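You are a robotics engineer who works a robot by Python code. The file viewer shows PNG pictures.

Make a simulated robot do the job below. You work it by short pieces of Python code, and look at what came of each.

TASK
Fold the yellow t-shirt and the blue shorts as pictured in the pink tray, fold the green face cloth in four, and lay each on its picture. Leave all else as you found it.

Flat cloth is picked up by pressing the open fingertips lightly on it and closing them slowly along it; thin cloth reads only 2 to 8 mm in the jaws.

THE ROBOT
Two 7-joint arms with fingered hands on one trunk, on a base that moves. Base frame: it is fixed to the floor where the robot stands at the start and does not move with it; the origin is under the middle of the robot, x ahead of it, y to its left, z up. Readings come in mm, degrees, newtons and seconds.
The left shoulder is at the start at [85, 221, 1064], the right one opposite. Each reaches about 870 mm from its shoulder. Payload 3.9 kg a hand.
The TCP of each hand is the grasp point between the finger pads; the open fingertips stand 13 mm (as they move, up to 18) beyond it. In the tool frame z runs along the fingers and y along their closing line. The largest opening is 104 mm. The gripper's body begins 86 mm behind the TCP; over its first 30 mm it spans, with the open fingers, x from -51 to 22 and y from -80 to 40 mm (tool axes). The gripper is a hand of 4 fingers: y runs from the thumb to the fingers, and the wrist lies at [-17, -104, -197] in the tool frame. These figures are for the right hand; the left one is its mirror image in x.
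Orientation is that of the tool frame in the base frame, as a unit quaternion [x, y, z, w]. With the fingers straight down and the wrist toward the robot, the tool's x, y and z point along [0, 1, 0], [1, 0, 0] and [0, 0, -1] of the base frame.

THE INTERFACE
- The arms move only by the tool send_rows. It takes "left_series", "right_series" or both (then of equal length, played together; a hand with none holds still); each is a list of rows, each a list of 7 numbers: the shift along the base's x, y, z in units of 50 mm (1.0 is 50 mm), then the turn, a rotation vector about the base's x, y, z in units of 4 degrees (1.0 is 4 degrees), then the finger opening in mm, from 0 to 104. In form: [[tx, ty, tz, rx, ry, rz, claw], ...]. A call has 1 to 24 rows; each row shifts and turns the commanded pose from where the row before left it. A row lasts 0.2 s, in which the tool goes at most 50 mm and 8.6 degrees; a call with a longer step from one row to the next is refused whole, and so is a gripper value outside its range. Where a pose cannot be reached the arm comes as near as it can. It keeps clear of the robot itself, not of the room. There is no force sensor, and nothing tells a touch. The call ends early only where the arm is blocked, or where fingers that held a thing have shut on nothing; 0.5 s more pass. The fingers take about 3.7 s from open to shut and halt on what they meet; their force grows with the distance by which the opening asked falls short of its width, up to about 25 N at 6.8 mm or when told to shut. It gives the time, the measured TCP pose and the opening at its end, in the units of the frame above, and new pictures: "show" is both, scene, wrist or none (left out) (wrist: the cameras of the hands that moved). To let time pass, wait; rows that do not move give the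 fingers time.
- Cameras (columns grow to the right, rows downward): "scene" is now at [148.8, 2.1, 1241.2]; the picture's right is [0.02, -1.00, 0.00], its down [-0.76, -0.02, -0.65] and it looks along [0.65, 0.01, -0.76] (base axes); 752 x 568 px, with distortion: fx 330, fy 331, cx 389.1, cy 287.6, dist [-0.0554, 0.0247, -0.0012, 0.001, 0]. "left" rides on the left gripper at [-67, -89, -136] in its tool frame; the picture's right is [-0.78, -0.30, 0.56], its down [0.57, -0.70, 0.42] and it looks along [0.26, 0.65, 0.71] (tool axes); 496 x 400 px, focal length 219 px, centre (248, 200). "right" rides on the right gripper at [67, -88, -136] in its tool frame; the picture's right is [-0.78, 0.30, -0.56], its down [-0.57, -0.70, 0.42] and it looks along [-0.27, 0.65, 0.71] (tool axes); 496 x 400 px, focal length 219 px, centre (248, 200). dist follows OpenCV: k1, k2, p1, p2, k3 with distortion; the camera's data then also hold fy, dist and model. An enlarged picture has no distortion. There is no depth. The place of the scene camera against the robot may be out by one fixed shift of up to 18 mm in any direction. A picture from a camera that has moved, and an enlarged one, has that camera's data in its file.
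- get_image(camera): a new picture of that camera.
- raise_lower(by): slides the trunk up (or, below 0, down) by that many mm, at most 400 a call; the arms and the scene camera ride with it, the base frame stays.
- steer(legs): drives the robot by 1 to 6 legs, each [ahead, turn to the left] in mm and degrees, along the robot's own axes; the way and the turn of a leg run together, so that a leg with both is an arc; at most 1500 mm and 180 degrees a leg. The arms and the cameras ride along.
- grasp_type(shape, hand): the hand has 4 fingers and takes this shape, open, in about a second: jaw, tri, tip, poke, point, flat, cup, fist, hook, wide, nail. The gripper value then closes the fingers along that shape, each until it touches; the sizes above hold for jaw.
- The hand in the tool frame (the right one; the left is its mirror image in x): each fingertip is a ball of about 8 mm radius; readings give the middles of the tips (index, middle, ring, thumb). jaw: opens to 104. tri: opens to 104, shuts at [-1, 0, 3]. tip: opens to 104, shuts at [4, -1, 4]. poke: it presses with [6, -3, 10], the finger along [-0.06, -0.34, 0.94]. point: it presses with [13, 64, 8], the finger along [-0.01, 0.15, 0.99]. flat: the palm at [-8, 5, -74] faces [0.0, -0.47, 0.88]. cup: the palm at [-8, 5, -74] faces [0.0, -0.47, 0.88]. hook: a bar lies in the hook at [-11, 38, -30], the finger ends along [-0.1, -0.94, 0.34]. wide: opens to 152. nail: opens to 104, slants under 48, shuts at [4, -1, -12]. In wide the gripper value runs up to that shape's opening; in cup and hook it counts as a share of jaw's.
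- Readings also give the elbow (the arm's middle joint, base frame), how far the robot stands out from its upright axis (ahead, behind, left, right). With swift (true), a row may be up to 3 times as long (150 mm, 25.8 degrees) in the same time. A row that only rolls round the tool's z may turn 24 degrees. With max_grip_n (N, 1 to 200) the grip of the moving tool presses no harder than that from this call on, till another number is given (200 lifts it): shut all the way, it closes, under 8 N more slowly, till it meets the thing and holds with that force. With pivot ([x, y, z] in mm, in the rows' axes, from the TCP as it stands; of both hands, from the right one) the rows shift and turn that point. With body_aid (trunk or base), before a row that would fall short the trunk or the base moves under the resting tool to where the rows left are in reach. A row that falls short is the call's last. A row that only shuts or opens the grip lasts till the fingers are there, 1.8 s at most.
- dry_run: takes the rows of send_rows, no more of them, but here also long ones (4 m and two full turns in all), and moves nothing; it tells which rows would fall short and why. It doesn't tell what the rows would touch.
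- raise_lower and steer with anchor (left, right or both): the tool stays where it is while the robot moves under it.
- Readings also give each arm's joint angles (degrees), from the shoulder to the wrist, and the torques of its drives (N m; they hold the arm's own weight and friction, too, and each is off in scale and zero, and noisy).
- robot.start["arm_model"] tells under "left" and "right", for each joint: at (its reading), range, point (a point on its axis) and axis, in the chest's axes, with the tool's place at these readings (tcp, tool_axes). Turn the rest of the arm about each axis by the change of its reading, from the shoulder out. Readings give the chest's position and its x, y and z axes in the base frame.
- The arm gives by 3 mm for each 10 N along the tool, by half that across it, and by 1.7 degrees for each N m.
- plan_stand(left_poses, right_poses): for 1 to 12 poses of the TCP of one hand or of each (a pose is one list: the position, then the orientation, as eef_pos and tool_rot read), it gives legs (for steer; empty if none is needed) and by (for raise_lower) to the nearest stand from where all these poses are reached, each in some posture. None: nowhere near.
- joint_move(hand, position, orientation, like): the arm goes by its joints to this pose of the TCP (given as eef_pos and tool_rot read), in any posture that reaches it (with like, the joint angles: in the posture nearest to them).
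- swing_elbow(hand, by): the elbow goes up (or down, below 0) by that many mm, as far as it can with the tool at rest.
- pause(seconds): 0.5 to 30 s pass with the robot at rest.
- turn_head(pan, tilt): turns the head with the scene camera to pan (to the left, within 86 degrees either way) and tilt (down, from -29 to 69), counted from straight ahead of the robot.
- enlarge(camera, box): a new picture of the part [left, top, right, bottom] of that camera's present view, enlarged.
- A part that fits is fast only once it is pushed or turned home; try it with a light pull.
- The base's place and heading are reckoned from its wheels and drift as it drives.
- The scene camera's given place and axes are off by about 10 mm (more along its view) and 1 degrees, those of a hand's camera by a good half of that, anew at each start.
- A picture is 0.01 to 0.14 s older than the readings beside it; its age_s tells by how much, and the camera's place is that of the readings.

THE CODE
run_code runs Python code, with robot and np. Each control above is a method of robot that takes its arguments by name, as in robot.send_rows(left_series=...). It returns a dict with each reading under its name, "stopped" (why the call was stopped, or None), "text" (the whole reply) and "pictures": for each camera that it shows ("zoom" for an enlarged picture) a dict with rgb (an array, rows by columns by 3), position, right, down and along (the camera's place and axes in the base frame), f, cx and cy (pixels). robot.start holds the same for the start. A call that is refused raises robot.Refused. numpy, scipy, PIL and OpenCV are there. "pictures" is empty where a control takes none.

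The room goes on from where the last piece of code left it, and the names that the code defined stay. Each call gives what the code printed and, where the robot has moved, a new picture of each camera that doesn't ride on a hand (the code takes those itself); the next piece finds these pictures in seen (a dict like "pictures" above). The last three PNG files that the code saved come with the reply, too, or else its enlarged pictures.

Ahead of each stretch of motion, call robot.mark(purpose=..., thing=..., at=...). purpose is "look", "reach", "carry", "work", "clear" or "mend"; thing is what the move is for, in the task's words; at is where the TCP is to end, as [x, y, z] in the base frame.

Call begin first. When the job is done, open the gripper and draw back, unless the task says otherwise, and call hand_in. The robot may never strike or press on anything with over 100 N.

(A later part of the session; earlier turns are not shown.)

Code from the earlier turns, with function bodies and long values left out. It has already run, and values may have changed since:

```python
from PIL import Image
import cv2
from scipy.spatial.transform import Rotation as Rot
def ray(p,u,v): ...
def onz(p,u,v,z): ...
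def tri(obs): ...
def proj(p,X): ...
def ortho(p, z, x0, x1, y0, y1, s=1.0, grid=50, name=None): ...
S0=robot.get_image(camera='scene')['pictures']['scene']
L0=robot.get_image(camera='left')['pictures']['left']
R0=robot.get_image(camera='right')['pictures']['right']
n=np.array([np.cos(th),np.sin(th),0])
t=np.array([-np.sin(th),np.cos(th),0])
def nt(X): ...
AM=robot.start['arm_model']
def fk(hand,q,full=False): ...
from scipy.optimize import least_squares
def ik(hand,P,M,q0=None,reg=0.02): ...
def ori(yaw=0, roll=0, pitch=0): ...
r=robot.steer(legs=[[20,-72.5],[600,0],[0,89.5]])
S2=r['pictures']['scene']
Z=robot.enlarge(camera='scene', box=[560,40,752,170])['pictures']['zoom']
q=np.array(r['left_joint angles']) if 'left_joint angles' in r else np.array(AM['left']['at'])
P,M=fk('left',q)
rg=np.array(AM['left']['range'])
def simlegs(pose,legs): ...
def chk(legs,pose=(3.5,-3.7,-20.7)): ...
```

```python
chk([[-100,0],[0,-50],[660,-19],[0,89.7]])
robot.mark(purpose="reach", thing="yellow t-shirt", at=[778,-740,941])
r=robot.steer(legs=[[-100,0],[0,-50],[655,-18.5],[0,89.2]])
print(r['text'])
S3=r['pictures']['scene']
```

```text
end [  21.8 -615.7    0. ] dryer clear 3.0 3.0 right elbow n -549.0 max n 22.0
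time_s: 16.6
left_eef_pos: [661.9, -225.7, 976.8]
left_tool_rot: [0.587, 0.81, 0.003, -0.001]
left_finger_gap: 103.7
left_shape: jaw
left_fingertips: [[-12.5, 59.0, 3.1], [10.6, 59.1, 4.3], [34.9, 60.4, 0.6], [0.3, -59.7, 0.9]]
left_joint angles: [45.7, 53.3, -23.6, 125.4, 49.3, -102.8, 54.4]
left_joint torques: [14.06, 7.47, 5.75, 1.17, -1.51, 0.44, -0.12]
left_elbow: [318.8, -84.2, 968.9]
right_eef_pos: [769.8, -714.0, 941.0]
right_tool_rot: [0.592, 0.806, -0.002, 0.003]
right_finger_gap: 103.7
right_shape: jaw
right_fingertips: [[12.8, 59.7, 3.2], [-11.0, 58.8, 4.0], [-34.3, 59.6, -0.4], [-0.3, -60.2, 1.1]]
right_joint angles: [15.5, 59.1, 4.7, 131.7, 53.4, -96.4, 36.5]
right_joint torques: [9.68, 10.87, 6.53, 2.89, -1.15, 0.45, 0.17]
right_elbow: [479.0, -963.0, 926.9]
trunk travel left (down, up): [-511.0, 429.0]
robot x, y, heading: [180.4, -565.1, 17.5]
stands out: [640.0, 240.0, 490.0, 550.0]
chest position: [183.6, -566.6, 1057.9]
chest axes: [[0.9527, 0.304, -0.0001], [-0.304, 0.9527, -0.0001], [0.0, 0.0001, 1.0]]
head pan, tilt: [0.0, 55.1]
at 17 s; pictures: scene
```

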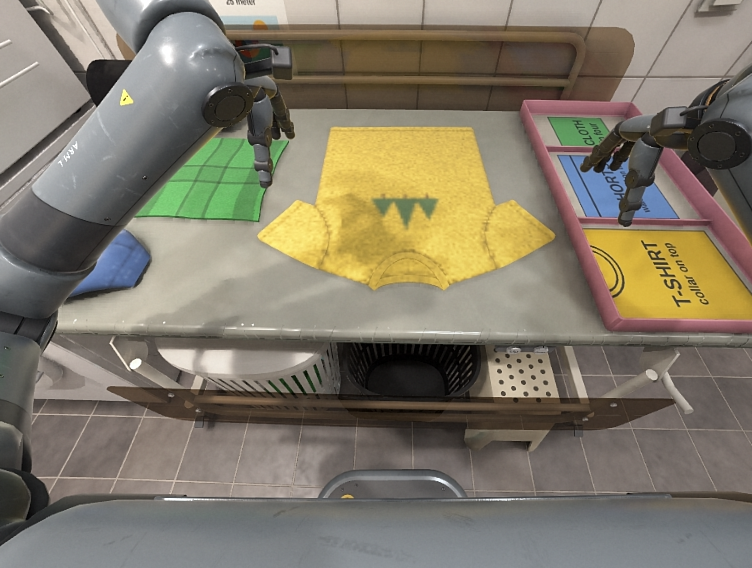

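```python
TH=17.3
def setframe(deg):
    global TH,RT,n,t
    TH=deg;RT=Rot.from_euler('z',deg,degrees=True).as_matrix();n=RT[:,0];t=RT[:,1]
setframe(17.3)
def T(X): return np.asarray(X,float)@RT      # base -> table frame
def B(X): return np.asarray(X,float)@RT.T    # table -> base
nt=T
def tcam(p):
    q=dict(p)
    for k in ['position','right','down','along']: q[k]=T(p[k])
    return q
def cam(c): return tcam(robot.get_image(camera=c)['pictures'][c])
def zoom(c,box,name=None):
    p=tcam(robot.enlarge(camera=c,box=[int(b) for b in box])['pictures']['zoom'])
    if name: Image.fromarray(p['rgb']).save(name)
    return p
print(T([180.4,-565.1,0]))
Zt=zoom('scene',[500,90,752,350],'a.png')
Zs=zoom('scene',[240,100,570,330])
ortho(Zs,795,340,1020,-940,-280,s=1.4,grid=50,name='o.png')
ortho(Zt,797,330,1060,-1250,-860,s=1.4,grid=50,name='o2.png');
```

```text
[   4.2 -593.2    0. ]
at 17 s; pictures: a.png, o.png, o2.png
```

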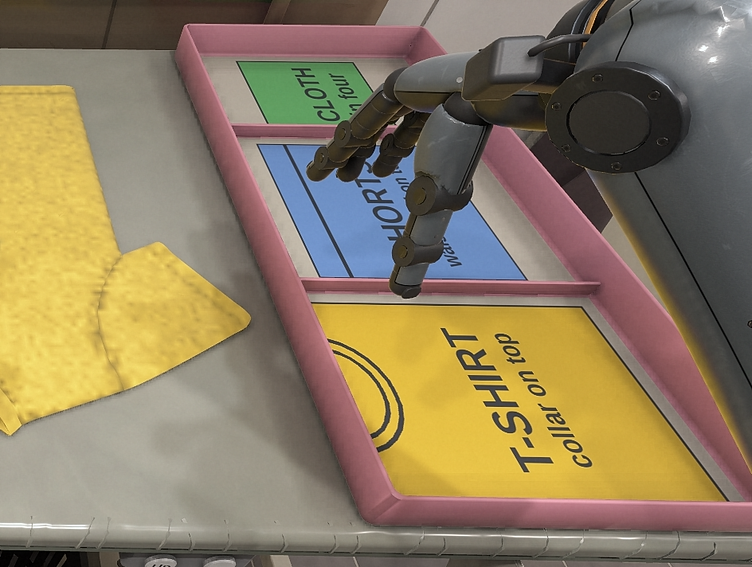

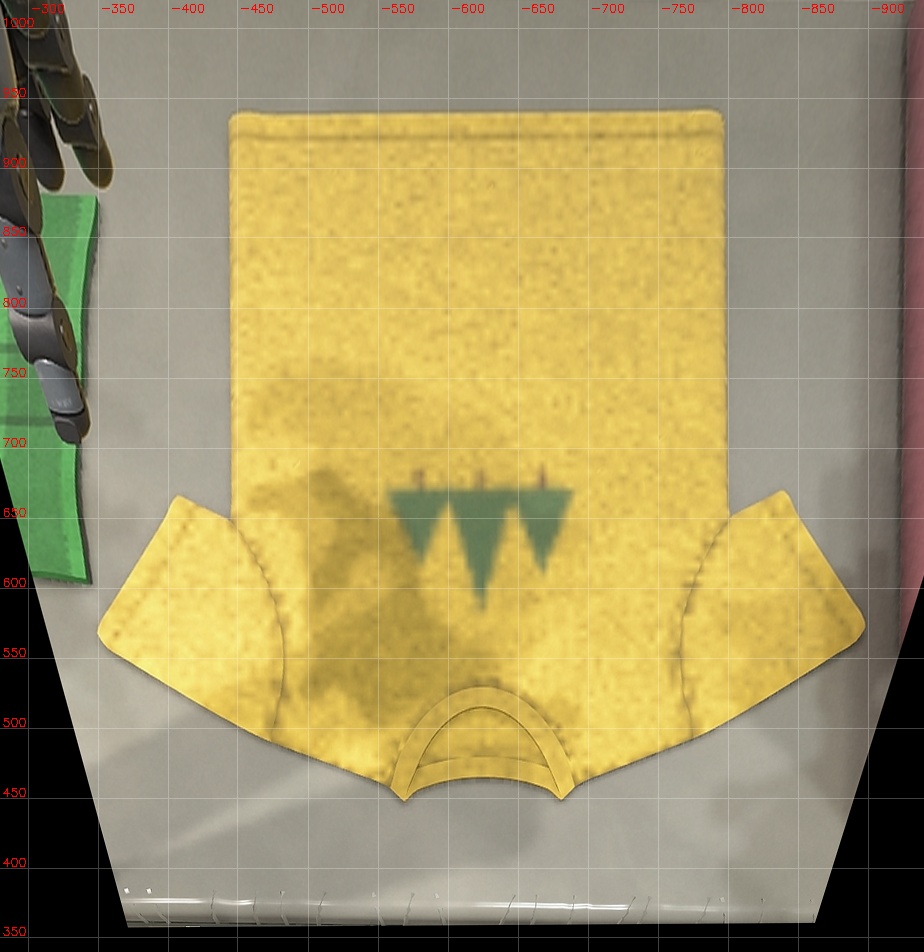

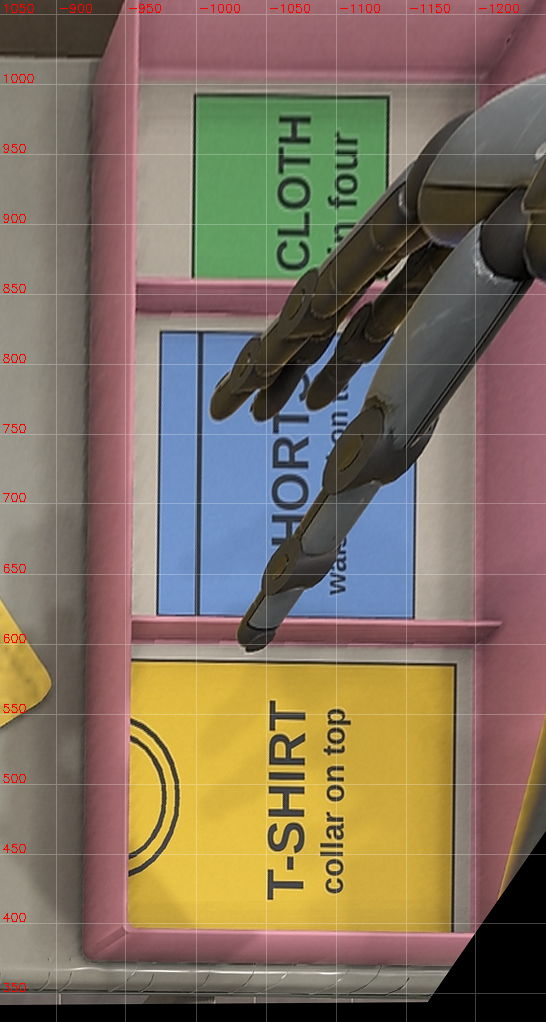

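```python
L1=cam('left');R1=cam('right');S3=cam('scene')
a=ortho(L1,795,340,1020,-940,-280,s=1.2,grid=50,name='o.png')
b=ortho(R1,795,340,1020,-1240,-500,s=1.2,grid=50,name='o2.png')
Image.fromarray(np.hstack([L1['rgb'],R1['rgb']])).resize((1736,700),Image.LANCZOS).save('a.png')
```

```text
at 17 s; pictures: o.png, o2.png, a.png
```

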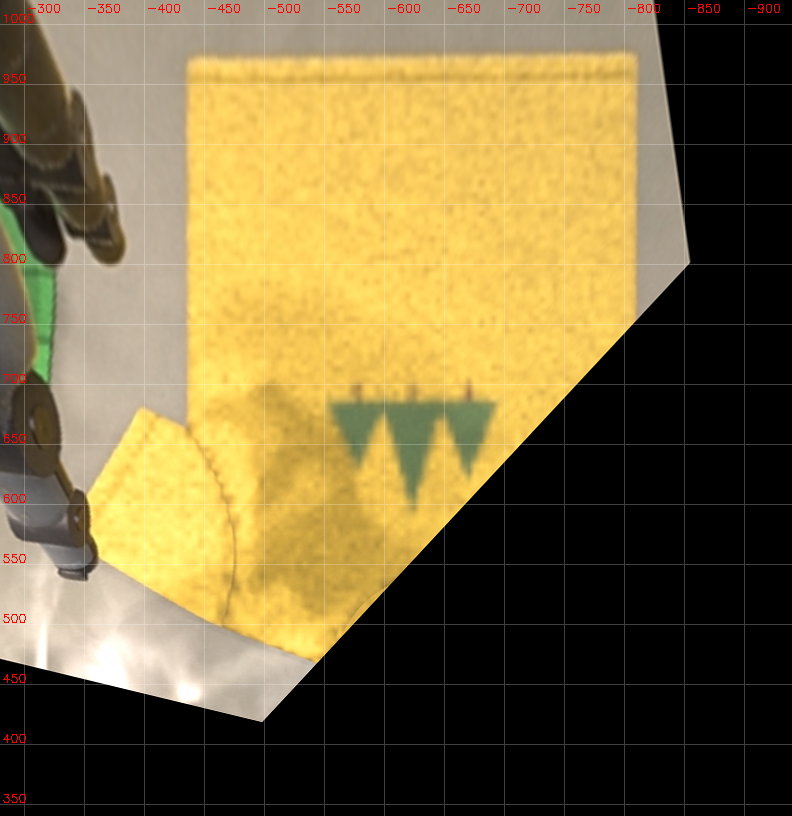

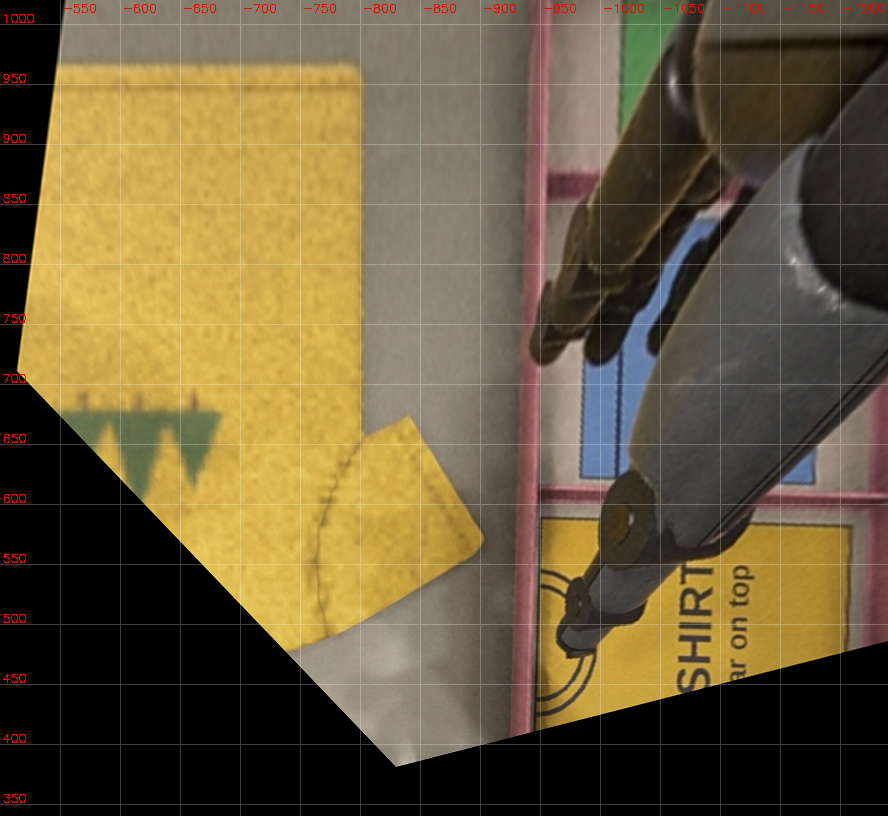

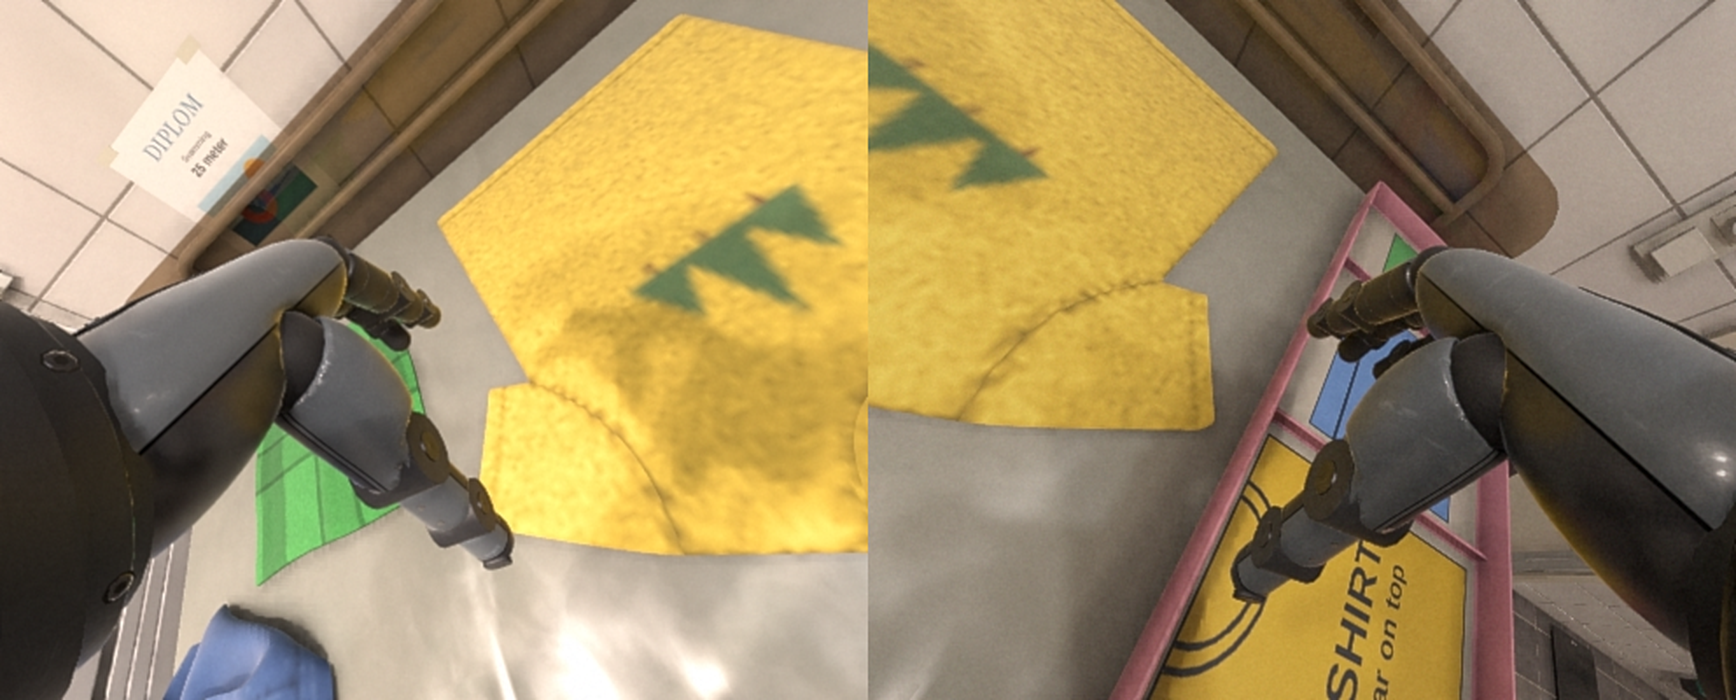

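```python
print(Zs['along']-S3['along'],Zs['f'],Zs['cx'],Zs['cy'])
def pose(r,h): return T(r[h+'_eef_pos']), RT.T@Rot.from_quat(r[h+'_tool_rot']).as_matrix()
def tips(r,h):
    P,M=pose(r,h);return P+np.array(r[h+'_fingertips'])@M.T
r3=r
ims=[];ZF={}
for h,box in [('left',[235,110,325,200]),('right',[565,145,655,235])]:
    z=zoom('scene',box);ZF[h]=z;im=z['rgb'].copy()
    uv,d=proj(z,tips(r3,h));print(h,uv,8*z['f']/d)
    for (u,v),dd in zip(uv,d): cv2.circle(im,(int(u),int(v)),int(8*z['f']/dd),(255,0,0),1)
    ims.append(im)
Image.fromarray(np.hstack(ims)).save('a.png');print(ims[0].shape)
ims=[];ZH={}
for h,box in [('left',[200,150,320,340]),('right',[176,150,296,355])]:
    z=zoom(h,box);ZH[h]=z;im=z['rgb'].copy()
    uv,d=proj(z,tips(r3,h));print(h,uv,8*z['f']/d,im.shape)
    for (u,v),dd in zip(uv,d): cv2.circle(im,(int(u),int(v)),int(8*z['f']/dd),(255,0,0),1)
    Image.fromarray(im).resize((im.shape[1]*2,im.shape[0]*2)).save(h+'.png')
```

```text
[0. 0. 0.] 735.0 340.0 448.5
left [[358.9  93.6]
 [264.5  98.2]
 [159.4  80.1]
 [185.6 391. ]] [33.2 33.1 33.3 38.7]
right [[258.3 124.7]
 [356.6 129.6]
 [462.7 111.1]
 [531.  463.8]] [33.  33.  33.2 38.6]
(567, 752, 3)
left [[203.4  77.9]
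 [167.3 107.8]
 [124.1 131.5]
 [274.6 368.3]] [17.5 17.  16.6 27.3] (400, 496, 3)
right [[289.4  68.9]
 [324.   98.7]
 [363.6 119.9]
 [222.7 342.9]] [16.3 15.9 15.6 25.6] (400, 496, 3)
at 17 s; pictures: a.png, left.png, right.png
```

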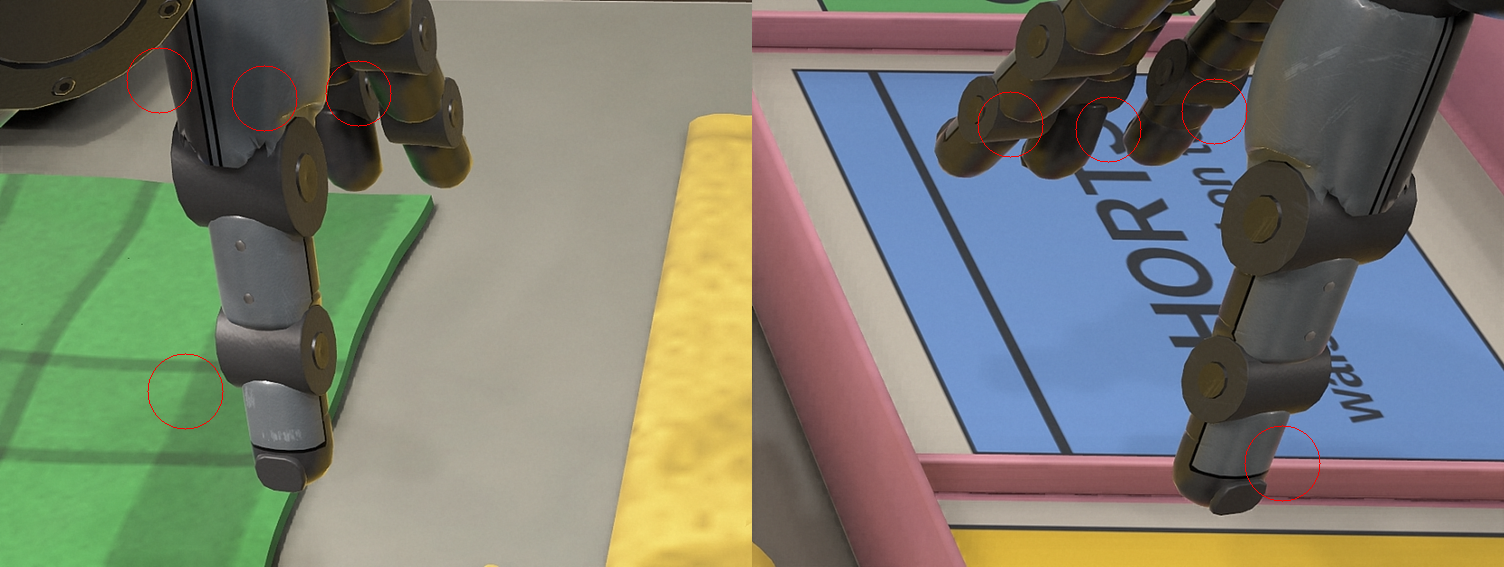

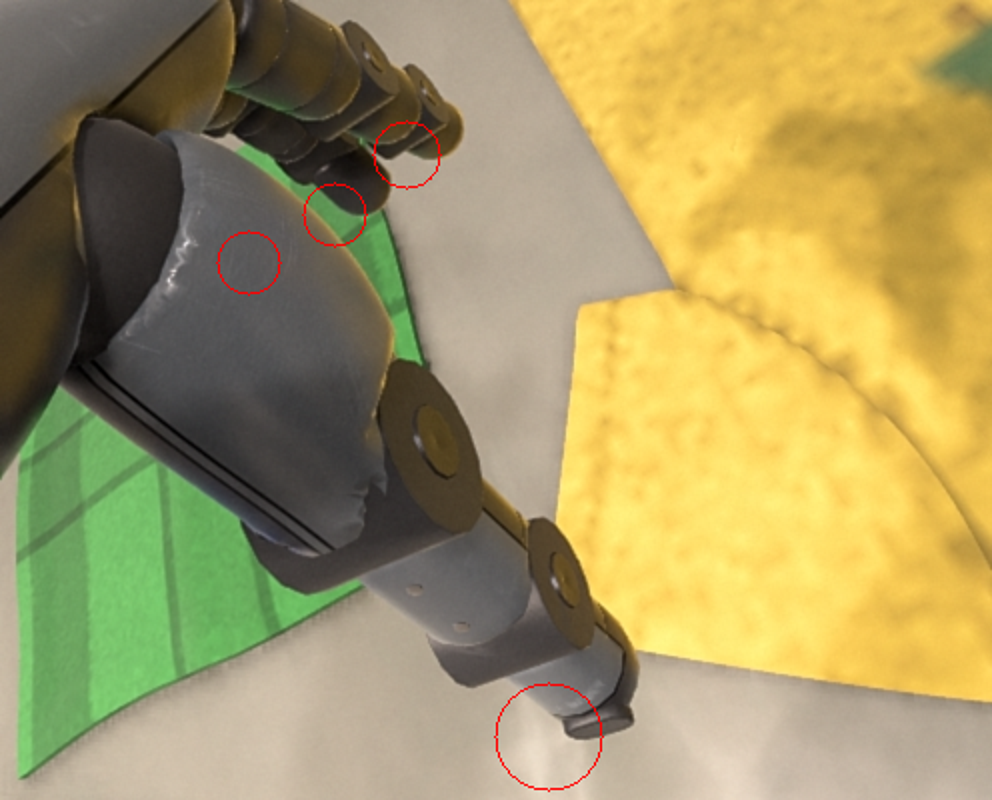

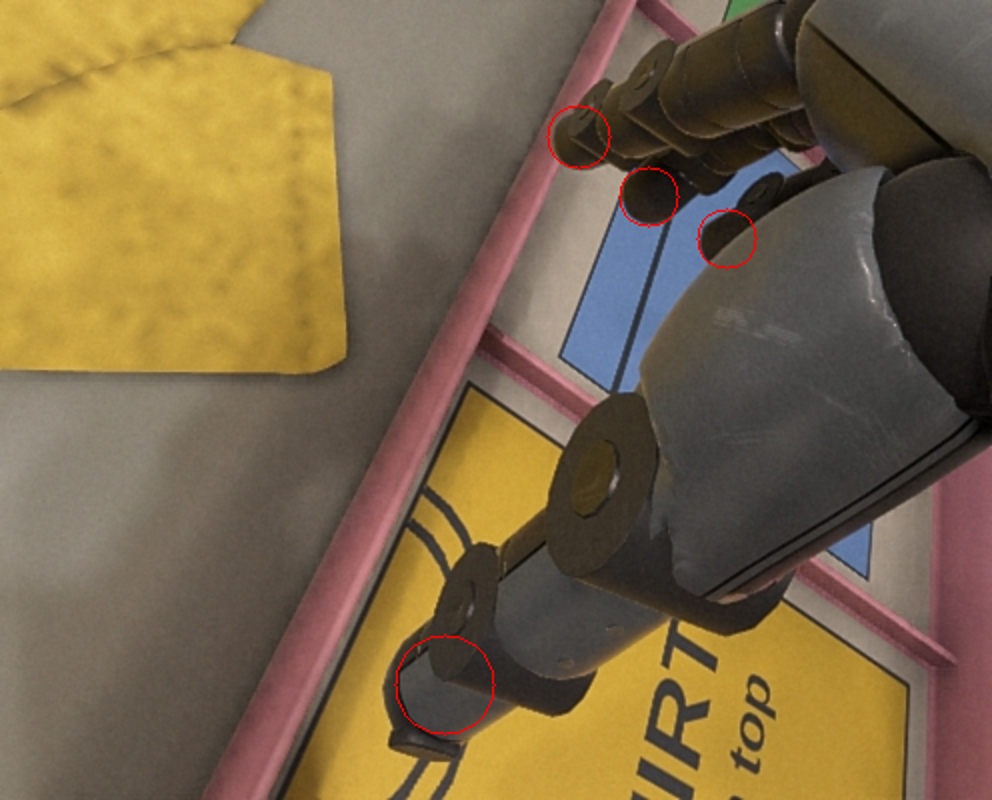

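```python
def match(pa,pb,box,z=800,step=35,half=22,srch=38,maskf=None):
    x0,x1,y0,y1=box;s=1.0
    A=ortho(pa,z,x0,x1,y0,y1,s=s,grid=0);Bm=ortho(pb,z,x0,x1,y0,y1,s=s,grid=0)
    def hp(I):
        g=np.log(I[...,1].astype(np.float32)+20);return cv2.GaussianBlur(g,(0,0),1.5)-cv2.GaussianBlur(g,(0,0),7)
    a=hp(A);b=hp(Bm);out=[]
    for r_ in range(half+srch,a.shape[0]-half-srch,step):
        for c in range(half+srch,a.shape[1]-half-srch,step):
            pa_=A[r_-half:r_+half,c-half:c+half]
            if pa_.max(-1).min()<60: continue
            if maskf and maskf(pa_)<0.3: continue
            res=cv2.matchTemplate(b[r_-half-srch:r_+half+srch,c-half-srch:c+half+srch],a[r_-half:r_+half,c-half:c+half],cv2.TM_CCOEFF_NORMED)
            _,m,_,(j,i)=cv2.minMaxLoc(res)
            if m<0.6 or i in(0,2*srch) or j in(0,2*srch): continue
            r2=res.copy();r2[max(i-5,0):i+6,max(j-5,0):j+6]=-1
            if r2.max()>m-0.15: continue
            di=0.5*(res[i-1,j]-res[i+1,j])/(res[i-1,j]-2*m+res[i+1,j]);dj=0.5*(res[i,j-1]-res[i,j+1])/(res[i,j-1]-2*m+res[i,j+1])
            Xa=np.array([x1-r_,y1-c,z],float);Xb=Xa-np.array([i+di-srch,j+dj-srch,0])
            out.append((pa,proj(pa,Xa)[0],pb,proj(pb,Xb)[0]))
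    return out
colf=lambda p: float(((p[...,1].astype(int)-p[...,2])>45).mean())
S0t,L0t,R0t=tcam(S0),tcam(L0),tcam(R0)
MS=[]
for (na,pa),(nb,pb),box in [(('scene',Zs),('left',L1),(400,1030,-900,-280)),(('scene',Zs),('right',R1),(400,1030,-980,-480)),(('left',L1),('right',R1),(500,1040,-900,-480)),
     (('scene',S0t),('left',L0t),(520,1000,-500,30)),(('scene',S0t),('right',R0t),(420,1020,-800,-50)),(('left',L0t),('right',R0t),(520,1000,-500,0))]:
    m=match(pa,pb,box,maskf=colf);print(na,nb,len(m));MS+=[(na,nb)+x for x in m]
tipobs=[('scene',ZF['left'],'left',0,(440,157)),('scene',ZF['left'],'left',1,(352,160)),('scene',ZF['left'],'left',3,(297,455)),
('scene',ZF['right'],'right',0,(214,146)),('scene',ZF['right'],'right',1,(302,149)),('scene',ZF['right'],'right',2,(405,135)),('scene',ZF['right'],'right',3,(459,468)),
('left',ZH['left'],'left',0,(216,64.5)),('left',ZH['left'],'left',1,(180.5,92)),('left',ZH['left'],'left',3,(295,338)),
('right',ZH['right'],'right',0,(291.5,68.5)),('right',ZH['right'],'right',1,(324.5,98)),('right',ZH['right'],'right',2,(363.5,119.5)),('right',ZH['right'],'right',3,(216,343.5))]
def corr(p,c,off=np.zeros(3)):
    C=np.stack([p['right'],p['down'],p['along']],1);C2=C@Rot.from_rotvec(np.radians(c[3:6])).as_matrix()
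    q=dict(p);q['position']=p['position']+C@c[:3]+off;q['right'],q['down'],q['along']=C2.T;return q
IDX={'scene':0,'left':6,'right':12}
def res(x,split=False):
    off={'scene':np.zeros(3),'left':x[18:21],'right':x[21:24]};h=x[24];cache={}
    def cp(nm,p):
        if id(p) not in cache: cache[id(p)]=corr(p,x[IDX[nm]:IDX[nm]+6],off[nm])
        return cache[id(p)]
    e=[]
    for na,nb,pa,ua,pb,ub in MS: e+=list((onz(cp(na,pa),*ua,h)-onz(cp(nb,pb),*ub,h))[:2]/2.0)
    e2=[]
    for nm,p,hd,i,uv in tipobs:
        u,d=proj(cp(nm,p),tips(r3,hd)[i]+off[hd]);e2+=list((u-np.array(uv))*d/p['f']/1.0)
    pr=np.r_[x[0:3]/12,x[3:6]/0.8,x[6:9]/4,x[9:12]/0.5,x[12:15]/4,x[15:18]/0.5,x[18:24]/2.5]
    return (np.array(e),np.array(e2),pr) if split else np.r_[e,e2,pr]
x0=np.zeros(25);x0[24]=800
sol=least_squares(res,x0,loss='soft_l1');xs=sol.x
np.set_printoptions(precision=2,suppress=True)
print(xs[:18].reshape(3,6),xs[18:]);e,e2,pr=res(xs,True);print(np.median(abs(e))*2,np.abs(e).max()*2,e2)
print('sd',np.sqrt(np.diag(np.linalg.inv(sol.jac.T@sol.jac))))
```

```text
scene left 96
scene right 65
left right 44
scene left 24
scene right 78
left right 17
[[ -5.73   2.5  -30.89   0.17   0.3    0.55]
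 [ -5.9    6.39  -7.74  -0.14   0.07   0.58]
 [  1.27  -0.56  -0.5   -0.12  -0.32  -0.03]] [  0.52  -8.97  -0.93  -0.17  -5.99   3.22 803.48]
0.2937750907624377 55.864505261515205 [-0.2   0.29 -0.42  0.76 -0.23 -2.55 -0.38  0.35  0.74  0.56 -0.27 -0.45
  1.6  -0.58 -0.2  -0.1   0.05  0.94 -0.76 -2.08 -1.14  0.38 -0.34  0.48
 -0.04  0.34  1.65 -0.33]
sd [2.78 2.29 2.92 0.15 0.17 0.17 0.97 0.88 2.31 0.19 0.2  0.18 0.96 0.77
 1.56 0.15 0.18 0.17 1.43 2.57 2.43 1.13 1.66 2.79 3.18]
at 17 s; pictures: none, as the robot has not moved
```

```python
g=robot.get_image(camera='left');print(g.keys());print(g['text'])
for h,p in [('left',L1),('right',R1)]:
    P,M=pose(r3,h);print(h,(p['position']-P)@M,p['along']@M)
for h,p in [('left',L0t),('right',R0t)]:
    P,M=pose(robot.start,h);print(h,(p['position']-P)@M,p['along']@M)
d=robot.dry_run(left_series=[[0,0,0,0,0,0,104]]);print(d)
```

```text
dict_keys(['stopped', 'text', 'taken', 'pictures'])
taken
left [ -67.5   -89.08 -136.68] [0.26 0.65 0.71]
right [  67.46  -88.54 -135.32] [-0.27  0.65  0.71]
left [ -67.5   -89.3  -136.64] [0.26 0.65 0.71]
right [  67.34  -88.28 -135.18] [-0.27  0.65  0.71]
{'stopped': None, 'text': 'every row is in reach\nleft fingertips at the last pose, as now bent (base frame): [[722.0, -219.0, 974.0], [716.0, -197.0, 973.0], [708.0, -174.0, 977.0], [605.0, -245.0, 976.0]]', 'every row is in reach': '', 'left fingertips at the last pose, as now bent (base frame)': [[722.0, -219.0, 974.0], [716.0, -197.0, 973.0], [708.0, -174.0, 977.0], [605.0, -245.0, 976.0]], 'pictures': {}}
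at 17 s; pictures: scene
```

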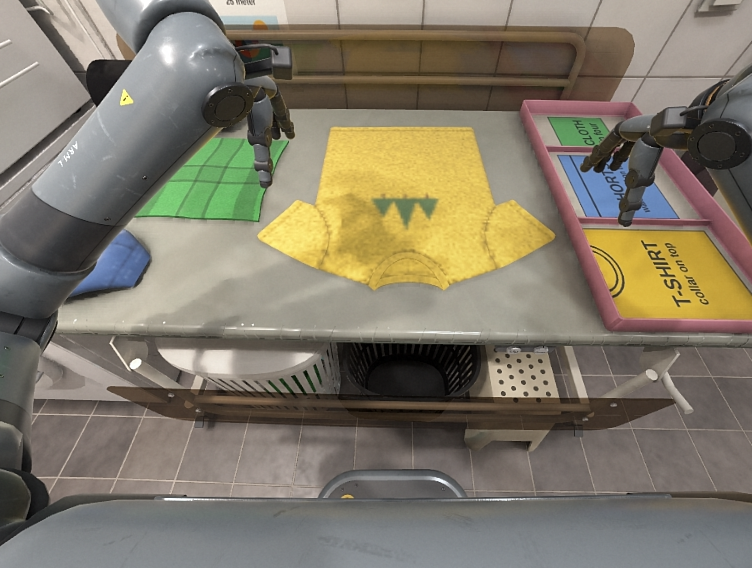

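```python
e,_,_=res(xs,True);ok=np.linalg.norm(e.reshape(-1,2),axis=1)*2<3
MS=[m for m,o in zip(MS,ok) if o];print(len(MS))
start_ids={id(S0t),id(L0t),id(R0t)}
Rs=Rot.from_euler('z',-17.6,degrees=True).as_matrix()
def res(x,split=False):
    off={'scene':np.zeros(3),'left':x[18:21],'right':x[21:24]};h=x[24];cache={}
    def cp(nm,p):
        if id(p) not in cache: cache[id(p)]=corr(p,x[IDX[nm]:IDX[nm]+6],Rs@off[nm] if id(p) in start_ids else off[nm])
        return cache[id(p)]
    e=[]
    for na,nb,pa,ua,pb,ub in MS: e+=list((onz(cp(na,pa),*ua,h)-onz(cp(nb,pb),*ub,h))[:2]/2.0)
    e2=[]
    for nm,p,hd,i,uv in tipobs:
        u,d=proj(cp(nm,p),tips(r3,hd)[i]+off[hd]);e2+=list((u-np.array(uv))*d/p['f']/1.2)
    pr=np.r_[x[0:3]/[12,12,16],x[3:6]/0.8,x[6:9]/4,x[9:12]/0.5,x[12:15]/4,x[15:18]/0.5,x[18:24]/2.5]
    return (np.array(e),np.array(e2),pr) if split else np.r_[e,e2,pr]
sol=least_squares(res,xs);xs=sol.x
print(xs[:18].reshape(3,6),xs[18:]);e,e2,pr=res(xs,True);print(np.median(abs(e))*2,np.abs(e).max()*2,e2)
CAL={k:xs[i:i+6].copy() for k,i in IDX.items()};OFF={'scene':np.zeros(3),'left':xs[18:21].copy(),'right':xs[21:24].copy()}
def cam(c): return corr(tcam(robot.get_image(camera=c)['pictures'][c]),CAL[c],OFF[c])
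def zoom(c,box,name=None):
    p=corr(tcam(robot.enlarge(camera=c,box=[int(b) for b in box])['pictures']['zoom']),CAL[c],OFF[c])
    if name: Image.fromarray(p['rgb']).save(name)
    return p
ZC=xs[24]
ortho(corr(Zs,CAL['scene']),ZC,310,1020,-950,-280,s=1.4,grid=50,name='o.png')
ortho(corr(Zt,CAL['scene']),ZC-2,310,1060,-1250,-860,s=1.4,grid=50,name='o2.png');
```

```text
301
[[-11.82   5.16 -38.98  -0.05   0.06   0.31]
 [ -6.76   4.21  -6.75  -0.53   0.06   0.46]
 [  2.92   0.12  -0.97   0.03  -0.67  -0.33]] [ -4.05   1.41   0.35  -0.72  -1.22   2.59 798.88]
0.250455135486618 2.5743366884192938 [-0.07 -0.01 -0.08  0.33 -0.3  -2.61  0.06  0.13  0.81  0.36 -0.24 -0.39
  0.3  -1.16  0.61  0.41  0.73  1.26  0.05 -0.48 -1.2   0.27 -0.59  0.41
 -0.36  0.39  0.39 -0.81]
at 17 s; pictures: o.png, o2.png
```

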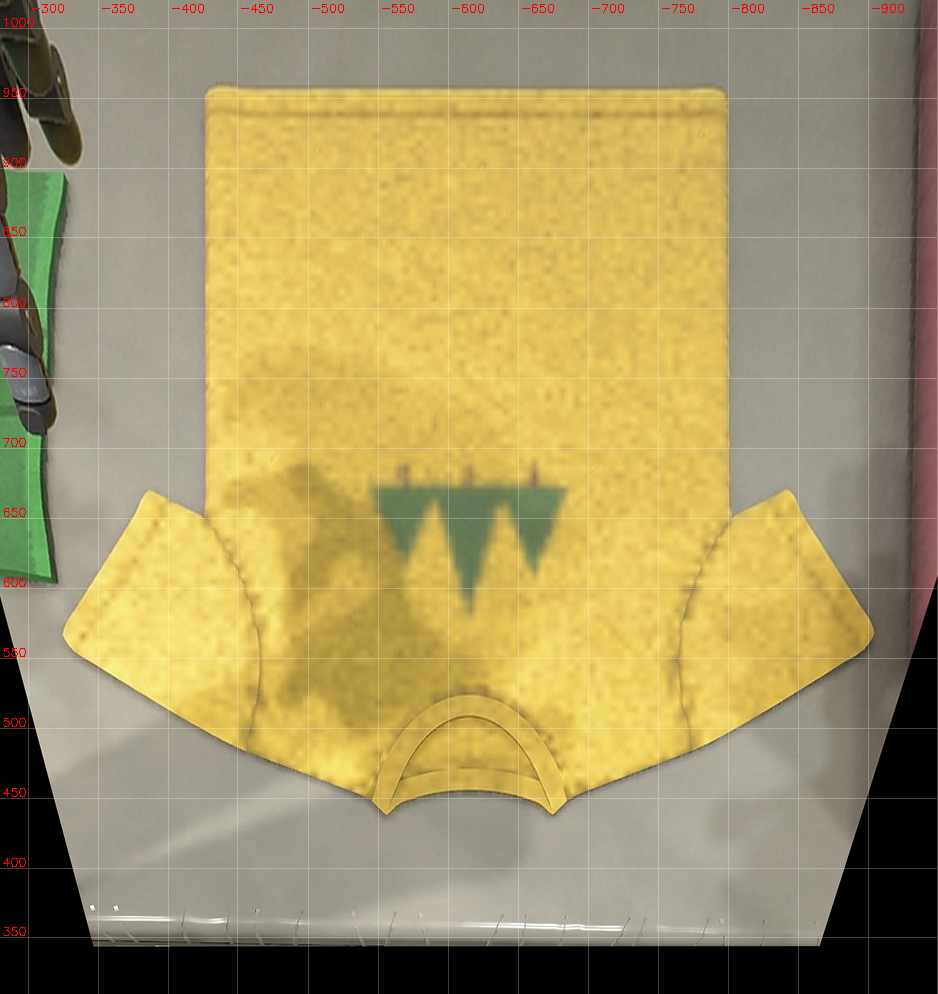

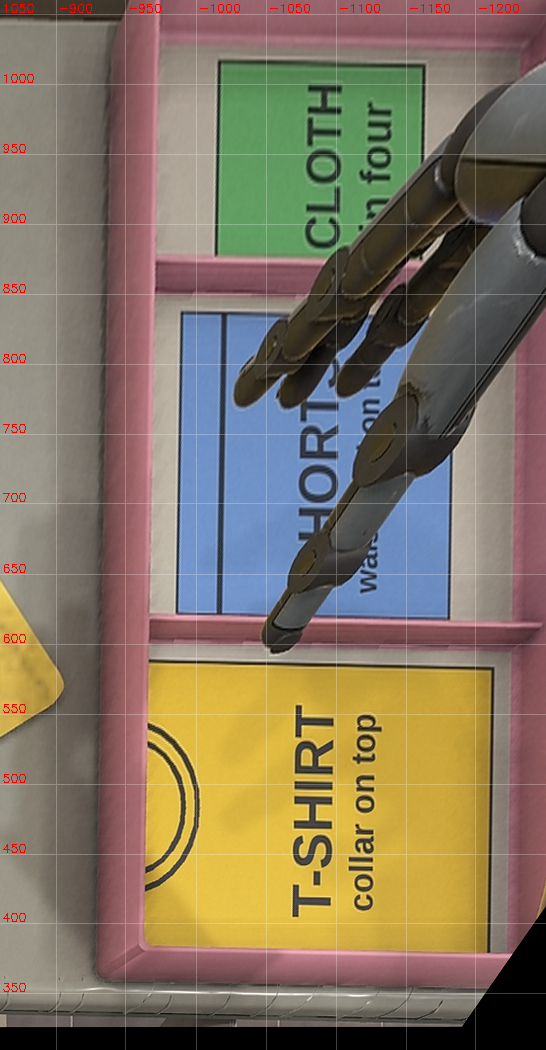

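```python
from scipy.interpolate import PchipInterpolator, CubicHermiteSpline
HS=['left','right']
CMD={};LAST={}
def sync(r,hands=HS):
    for h in hands:
        P,M=pose(r,h);g=CMD[h][2] if h in CMD else 104;CMD[h]=(P,M,g)
sync(r3);LAST['r']=r3
def wp(p,yaw=0,g=None,roll=0,pitch=0): return (np.array(p,float),ori(yaw,roll,pitch),g)
def spline(ts,Y,stop=True):
    Y=np.array(Y,float);d=PchipInterpolator(ts,Y).derivative()(ts) if len(ts)>2 else np.zeros_like(Y)
    d[0]*=0;d[-1]*=0
    return CubicHermiteSpline(ts,Y,d)
def plan(h,wps,ns,start=None):
    P0,M0,g0=start or CMD[h];ts=np.r_[0,np.cumsum(ns)];Ps=[P0];Gs=[g0];Q=[Rot.from_matrix(M0).as_quat()]
    for P,M,g in wps:
        Ps.append(P);Gs.append(Gs[-1] if g is None else g);q=Rot.from_matrix(M).as_quat();Q.append(q if q@Q[-1]>0 else -q)
    tt=np.arange(1,ts[-1]+1);Pp=spline(ts,Ps)(tt);Qq=spline(ts,Q)(tt);G=np.interp(tt,ts,Gs)
    return [(Pp[i],Rot.from_quat(Qq[i]/np.linalg.norm(Qq[i])).as_matrix(),float(G[i])) for i in range(len(tt))]
def rows(h,pl,start=None):
    P0,M0,_=start or CMD[h];out=[]
    for P,M,g in pl:
        out.append([float(v) for v in np.r_[B(P-P0)/50,B(np.degrees(Rot.from_matrix(M@M0.T).as_rotvec()))/4,g]]);P0,M0=P,M
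    return out
def report(r,hands=HS):
    for h in hands:
        P,M=pose(r,h)
        print(h,'P',P.round(1),'err',(P-CMD[h][0]).round(1),'rot',np.degrees(Rot.from_matrix(M@CMD[h][1].T).as_rotvec()).round(1),'gap',r[h+'_finger_gap'],'tipz',tips(r,h)[:,2].round(1))
        print('   tips',r[h+'_fingertips'],'q',r[h+'_joint angles'],'tq',r[h+'_joint torques'],'elbow',T(r[h+'_elbow']).round())
    if r['stopped']: print('STOPPED',r['stopped'])
def run(pls,show='none',quiet=False,**kw):
    R_={h:rows(h,pl) for h,pl in pls.items()}
    for h,rw in R_.items():
        a=np.array(rw);mt=np.linalg.norm(a[:,:3],axis=1).max();mr=np.linalg.norm(a[:,3:6],axis=1).max()
        assert kw.get('swift') or (mt<=1.0 and mr<=2.14),(h,mt,mr)
    N=len(next(iter(R_.values())));k=int(np.ceil(N/24));cuts=[0]+[min(N,24*(i+1)) for i in range(k)]
    for a,b in zip(cuts[:-1],cuts[1:]):
        r=robot.send_rows(**{h+'_series':R_[h][a:b] for h in R_},**({} if show=='none' else dict(show=show)),**kw);LAST['r']=r
        for h in pls: CMD[h]=pls[h][b-1]
        if r['stopped']:
            print(r['text']);sync(r,list(pls));break
    if not quiet: report(r,list(pls))
    return r
def go(ns,left=None,right=None,**kw):
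    return run({h:plan(h,w,ns) for h,w in (('left',left),('right',right)) if w},**kw)
def dry(left=None,right=None):
    d=robot.dry_run(**{h+'_series':rows(h,[(P,M,g if g is not None else 40) for P,M,g in w]) for h,w in (('left',left),('right',right)) if w});print(d['text']);return d
def chest(r): 
    return T(r['chest position']),RT.T@np.array(r['chest axes']).T
def reach(h,wps,dz=0,q=None):
    c,A=chest(LAST['r']);q=LAST['r'][h+'_joint angles'] if q is None else q
    for P,M,_ in wps:
        q,ep,er=ik(h,A.T@(P-c-[0,0,dz]),A.T@M,q);e=A@fk(h,q,True)[2][3]+c+[0,0,dz]
        print(h,P.round(),'q',q.round(),'err',round(ep),round(er,1),'elbow',e.round())
c0=-613
def sym(x,dy,z,yaw=0,g=None,pitch=0,roll=0,c=None):
    c=c0 if c is None else c
    return wp([x,c+dy,z],-yaw,g,-roll,pitch),wp([x,c-dy,z],yaw,g,roll,pitch)
print(ori(0,0,30)[:,2])
W=[sym(515,125,830,22),sym(515,125,808,22),sym(470,125,1000,22,pitch=-10),sym(400,125,1150,22,pitch=-25),sym(360,125,1245,22,pitch=-30),sym(500,125,1200,22,pitch=-25),sym(700,125,1030,22,pitch=-25),sym(815,125,820,22,pitch=-25)]
L_,R_=[w[0] for w in W],[w[1] for w in W]
reach('left',L_);reach('right',R_)
dry(L_,R_);
```

```text
[-0.5   0.   -0.87]
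left [ 515. -488.  830.] q [ 29.  52. -37. 133.  38. -81.  43.] err 0 0.0 elbow [ 226. -169.  908.]
left [ 515. -488.  808.] q [ 27.  51. -39. 132.  35. -78.  43.] err 0 0.0 elbow [ 218. -169.  902.]
left [ 470. -488. 1000.] q [  38.   30.  -15.  142.   41. -113.   36.] err 8 2.2 elbow [ 284. -256.  883.]
left [ 400. -488. 1150.] q [  66.   52.   -3.  142.   78. -113.   57.] err 23 9.1 elbow [ 323. -197. 1049.]
left [ 360. -488. 1245.] q [  79.   59.    2.  142.   85. -113.   64.] err 6 2.5 elbow [ 312. -189. 1120.]
left [ 500. -488. 1200.] q [ 67.  58. -12. 132.  66. -96.  49.] err 0 0.0 elbow [ 308. -179. 1066.]
left [ 700. -488. 1030.] q [ 55.  48. -32. 106.  43. -64.  34.] err 0 0.0 elbow [ 315. -207.  984.]
left [ 815. -488.  820.] q [ 52.  31. -43.  68.  35. -34.  23.] err 0 0.0 elbow [ 330. -280.  929.]
right [ 515. -738.  830.] q [ 19.  47. -26. 134.  37. -85.  33.] err 0 0.0 elbow [  197. -1013.   875.]
right [ 515. -738.  808.] q [ 17.  47. -27. 133.  35. -82.  33.] err 0 0.0 elbow [  187. -1013.   870.]
right [ 470. -738. 1000.] q [  35.   33.   -6.  142.   47. -113.   32.] err 12 3.6 elbow [ 273. -953.  882.]
right [ 400. -738. 1150.] q [-38. 107.  90. 142. 103. -63.  49.] err 13 6.0 elbow [   84. -1087.  1168.]
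right [ 360. -738. 1245.] q [-30. 105. 100. 140. 107. -69.  53.] err 0 0.0 elbow [   74. -1090.  1163.]
right [ 500. -738. 1200.] q [-43. 118.  86. 128.  93. -54.  48.] err 0 0.0 elbow [  124. -1065.  1202.]
right [ 700. -738. 1030.] q [-64. 144.  66. 101.  63. -20.  62.] err 0 0.0 elbow [ 240. -999. 1203.]
right [ 815. -738.  820.] q [-64. 145.  41.  94. -31. -11. 156.] err 165 5.4 elbow [  244. -1001.  1194.]
left hand would fall short: row 4, 5, 6 (row 4: joint 4, 6 at its end (1 is at the shoulder); short by 166.0 mm and 15.0 degrees; another posture of the arm reaches the last pose; with body_aid the robot looks for a place from which the rows are in reach)
right hand would fall short: row 4, 5, 6, 8 (row 4: joint 1, 4 at its end (1 is at the shoulder); short by 166.0 mm and 15.0 degrees; another posture of the arm reaches the last pose; with body_aid the robot looks for a place from which the rows are in reach)
left fingertips at the last pose, as now bent (base frame): [[977.0, -240.0, 842.0], [980.0, -218.0, 842.0], [980.0, -193.0, 845.0], [870.0, -219.0, 794.0]]
right fingertips at the last pose, as now bent (base frame): [[1032.0, -418.0, 842.0], [1048.0, -435.0, 842.0], [1062.0, -455.0, 845.0], [956.0, -497.0, 794.0]]
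at 17 s; pictures: scene
```

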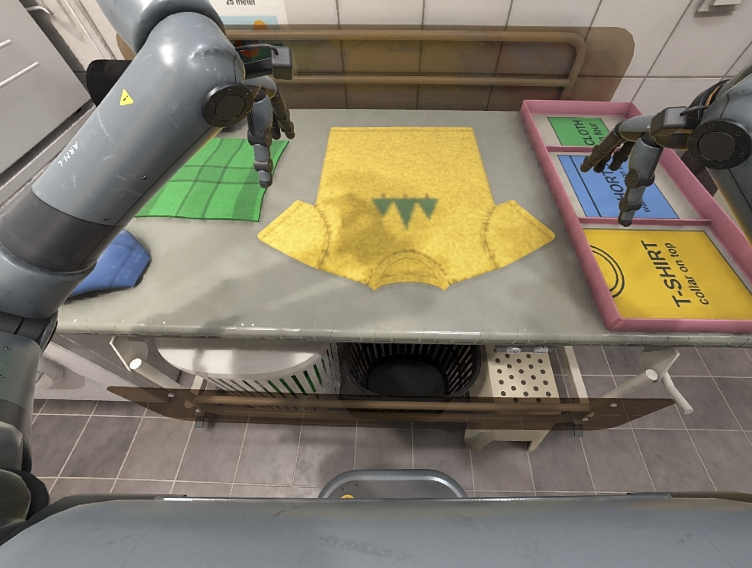

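```python
for zrel in [-240,-200,-120,100,180]:
  for x in [340,380,420]:
    out=[]
    for yaw,pit in [(22,0),(22,12),(22,-15),(45,0),(60,0),(0,0),(0,10)]:
        q,ep,er=ik('right',np.array([x,-130,zrel]),ori(yaw,0,pit),[19,47,-26,134,37,-85,33],reg=0.05)
        out.append((yaw,pit,round(ep+3*er)))
    print(zrel,x,out)
```

```text
-240 340 [(22, 0, 56), (22, 12, 77), (22, -15, 98), (45, 0, 64), (60, 0, 68), (0, 0, 36), (0, 10, 14)]
-240 380 [(22, 0, 25), (22, 12, 31), (22, -15, 69), (45, 0, 26), (60, 0, 29), (0, 0, 9), (0, 10, 1)]
-240 420 [(22, 0, 1), (22, 12, 0), (22, -15, 33), (45, 0, 1), (60, 0, 0), (0, 0, 0), (0, 10, 0)]
-200 340 [(22, 0, 121), (22, 12, 87), (22, -15, 107), (45, 0, 98), (60, 0, 78), (0, 0, 131), (0, 10, 101)]
-200 380 [(22, 0, 34), (22, 12, 49), (22, -15, 78), (45, 0, 59), (60, 0, 40), (0, 0, 15), (0, 10, 63)]
-200 420 [(22, 0, 1), (22, 12, 7), (22, -15, 44), (45, 0, 15), (60, 0, 1), (0, 0, 0), (0, 10, 21)]
-120 340 [(22, 0, 118), (22, 12, 81), (22, -15, 164), (45, 0, 95), (60, 0, 40), (0, 0, 125), (0, 10, 93)]
-120 380 [(22, 0, 83), (22, 12, 46), (22, -15, 126), (45, 0, 60), (60, 0, 40), (0, 0, 92), (0, 10, 60)]
-120 420 [(22, 0, 46), (22, 12, 10), (22, -15, 50), (45, 0, 24), (60, 0, 5), (0, 0, 55), (0, 10, 25)]
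100 340 [(22, 0, 0), (22, 12, 0), (22, -15, 16), (45, 0, 0), (60, 0, 0), (0, 0, 0), (0, 10, 0)]
100 380 [(22, 0, 0), (22, 12, 0), (22, -15, 20), (45, 0, 0), (60, 0, 0), (0, 0, 0), (0, 10, 0)]
100 420 [(22, 0, 0), (22, 12, 0), (22, -15, 0), (45, 0, 0), (60, 0, 0), (0, 0, 0), (0, 10, 0)]
180 340 [(22, 0, 0), (22, 12, 0), (22, -15, 0), (45, 0, 0), (60, 0, 0), (0, 0, 0), (0, 10, 0)]
180 380 [(22, 0, 0), (22, 12, 0), (22, -15, 0), (45, 0, 0), (60, 0, 0), (0, 0, 0), (0, 10, 0)]
180 420 [(22, 0, 0), (22, 12, 0), (22, -15, 0), (45, 0, 0), (60, 0, 0), (0, 0, 0), (0, 10, 0)]
at 17 s; pictures: none, as the robot has not moved
```

```python
def drys(W,h=None):
    L_,R_=[w[0] for w in W],[w[1] for w in W]
    d=robot.dry_run(left_series=rows('left',[(P,M,40) for P,M,g in L_]),right_series=rows('right',[(P,M,40) for P,M,g in R_]))
    print('\n'.join(l for l in d['text'].split('\n') if 'fingertips' not in l));print()
for yaw,pit in [(22,0),(0,0),(22,-12),(0,-15),(10,-25)]:
    print(yaw,pit)
    drys([sym(515,125,830,22),sym(515,125,808,22),sym(520,125,950,22),sym(515,125,1080,yaw,pitch=pit),sym(480,125,1200,yaw,pitch=pit),sym(420,125,1250,yaw,pitch=pit),sym(370,125,1260,yaw,pitch=pit),sym(500,125,1210,yaw,pitch=pit),sym(700,125,1040,yaw,pitch=-10),sym(800,125,830,22,pitch=-15)])
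```

```text
22 0
every row is in reach

0 0
every row is in reach

22 -12
every row is in reach

0 -15
every row is in reach

10 -25
every row is in reach
at 17 s; pictures: scene
```

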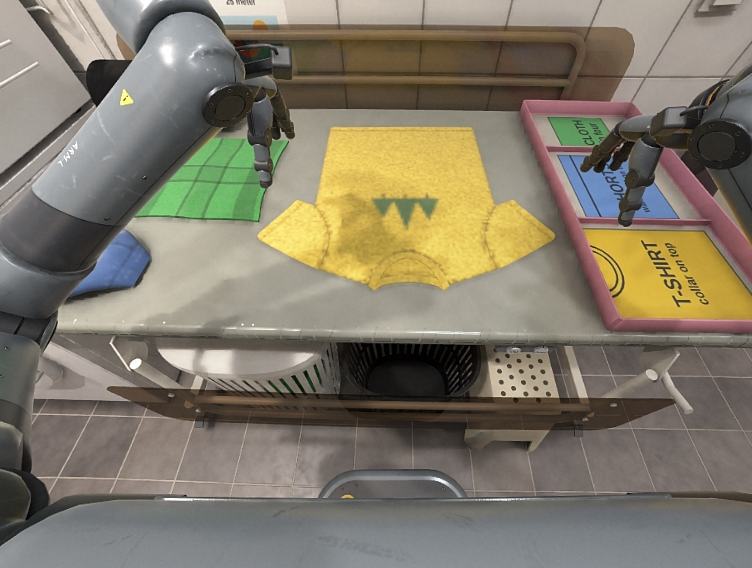

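```python
c0=-614
l,r_=sym(514,126,832,22,44)
robot.mark(purpose="reach", thing="yellow t-shirt", at=B(r_[0]).round().tolist())
r=go([10],[l],[r_])
def tipview(hands=HS,name='a.png'):
    ims=[]
    for h in hands:
        p=cam(h);im=cv2.resize(p['rgb'],None,fx=1.6,fy=1.6,interpolation=cv2.INTER_CUBIC);ims.append(im);LAST[h]=p
    Image.fromarray(np.hstack(ims)).save(name)
tipview()
def scenetips(hands=HS,name='b.png',w=45):
    ims=[];s=cam('scene');out={}
    for h in hands:
        X=tips(LAST['r'],h)+OFF[h];u,v=proj(s,X.mean(0))[0];u=np.clip(u,w,752-w);v=np.clip(v,w,568-w)
        z=zoom('scene',[u-w,v-w,u+w,v+w]);im=z['rgb'].copy();uv,d=proj(z,X);out[h]=z
        for (a,b),dd in zip(uv,d): cv2.circle(im,(int(a),int(b)),int(8*z['f']/dd),(255,0,0),1)
        ims.append(im)
    Image.fromarray(np.hstack(ims)).save(name);return out
ZF2=scenetips();r4=r
```

```text
left P [ 514.  -488.4  832. ] err [ 0.  -0.4 -0. ] rot [-0.3 -0.1 -0.1] gap 44.2 tipz [828.3 828.1 832.5 829.3]
   tips [[-9.1, 28.2, 3.9], [10.7, 29.9, 4.0], [31.9, 29.5, -0.5], [-0.4, -31.1, 2.6]] q [28.7, 51.0, -36.5, 133.1, 37.6, -81.6, 43.0] tq [12.29, 5.48, 5.39, 3.72, -1.48, 0.48, -0.1] elbow [ 224. -171.  905.]
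right P [ 514.1 -740.2  832.2] err [ 0.1 -0.2  0.2] rot [-0.2  0.1  0.1] gap 40.3 tipz [827.9 829.3 832.4 829.9]
   tips [[9.2, 26.3, 4.2], [-11.0, 29.2, 2.9], [-32.0, 30.1, -0.2], [-0.2, -24.4, 2.4]] q [20.3, 49.9, -26.2, 134.2, 38.9, -83.4, 34.9] tq [9.58, 6.93, 6.78, 5.49, -1.18, 0.46, 0.16] elbow [  199. -1022.   886.]
at 19 s; pictures: scene, a.png, b.png
```

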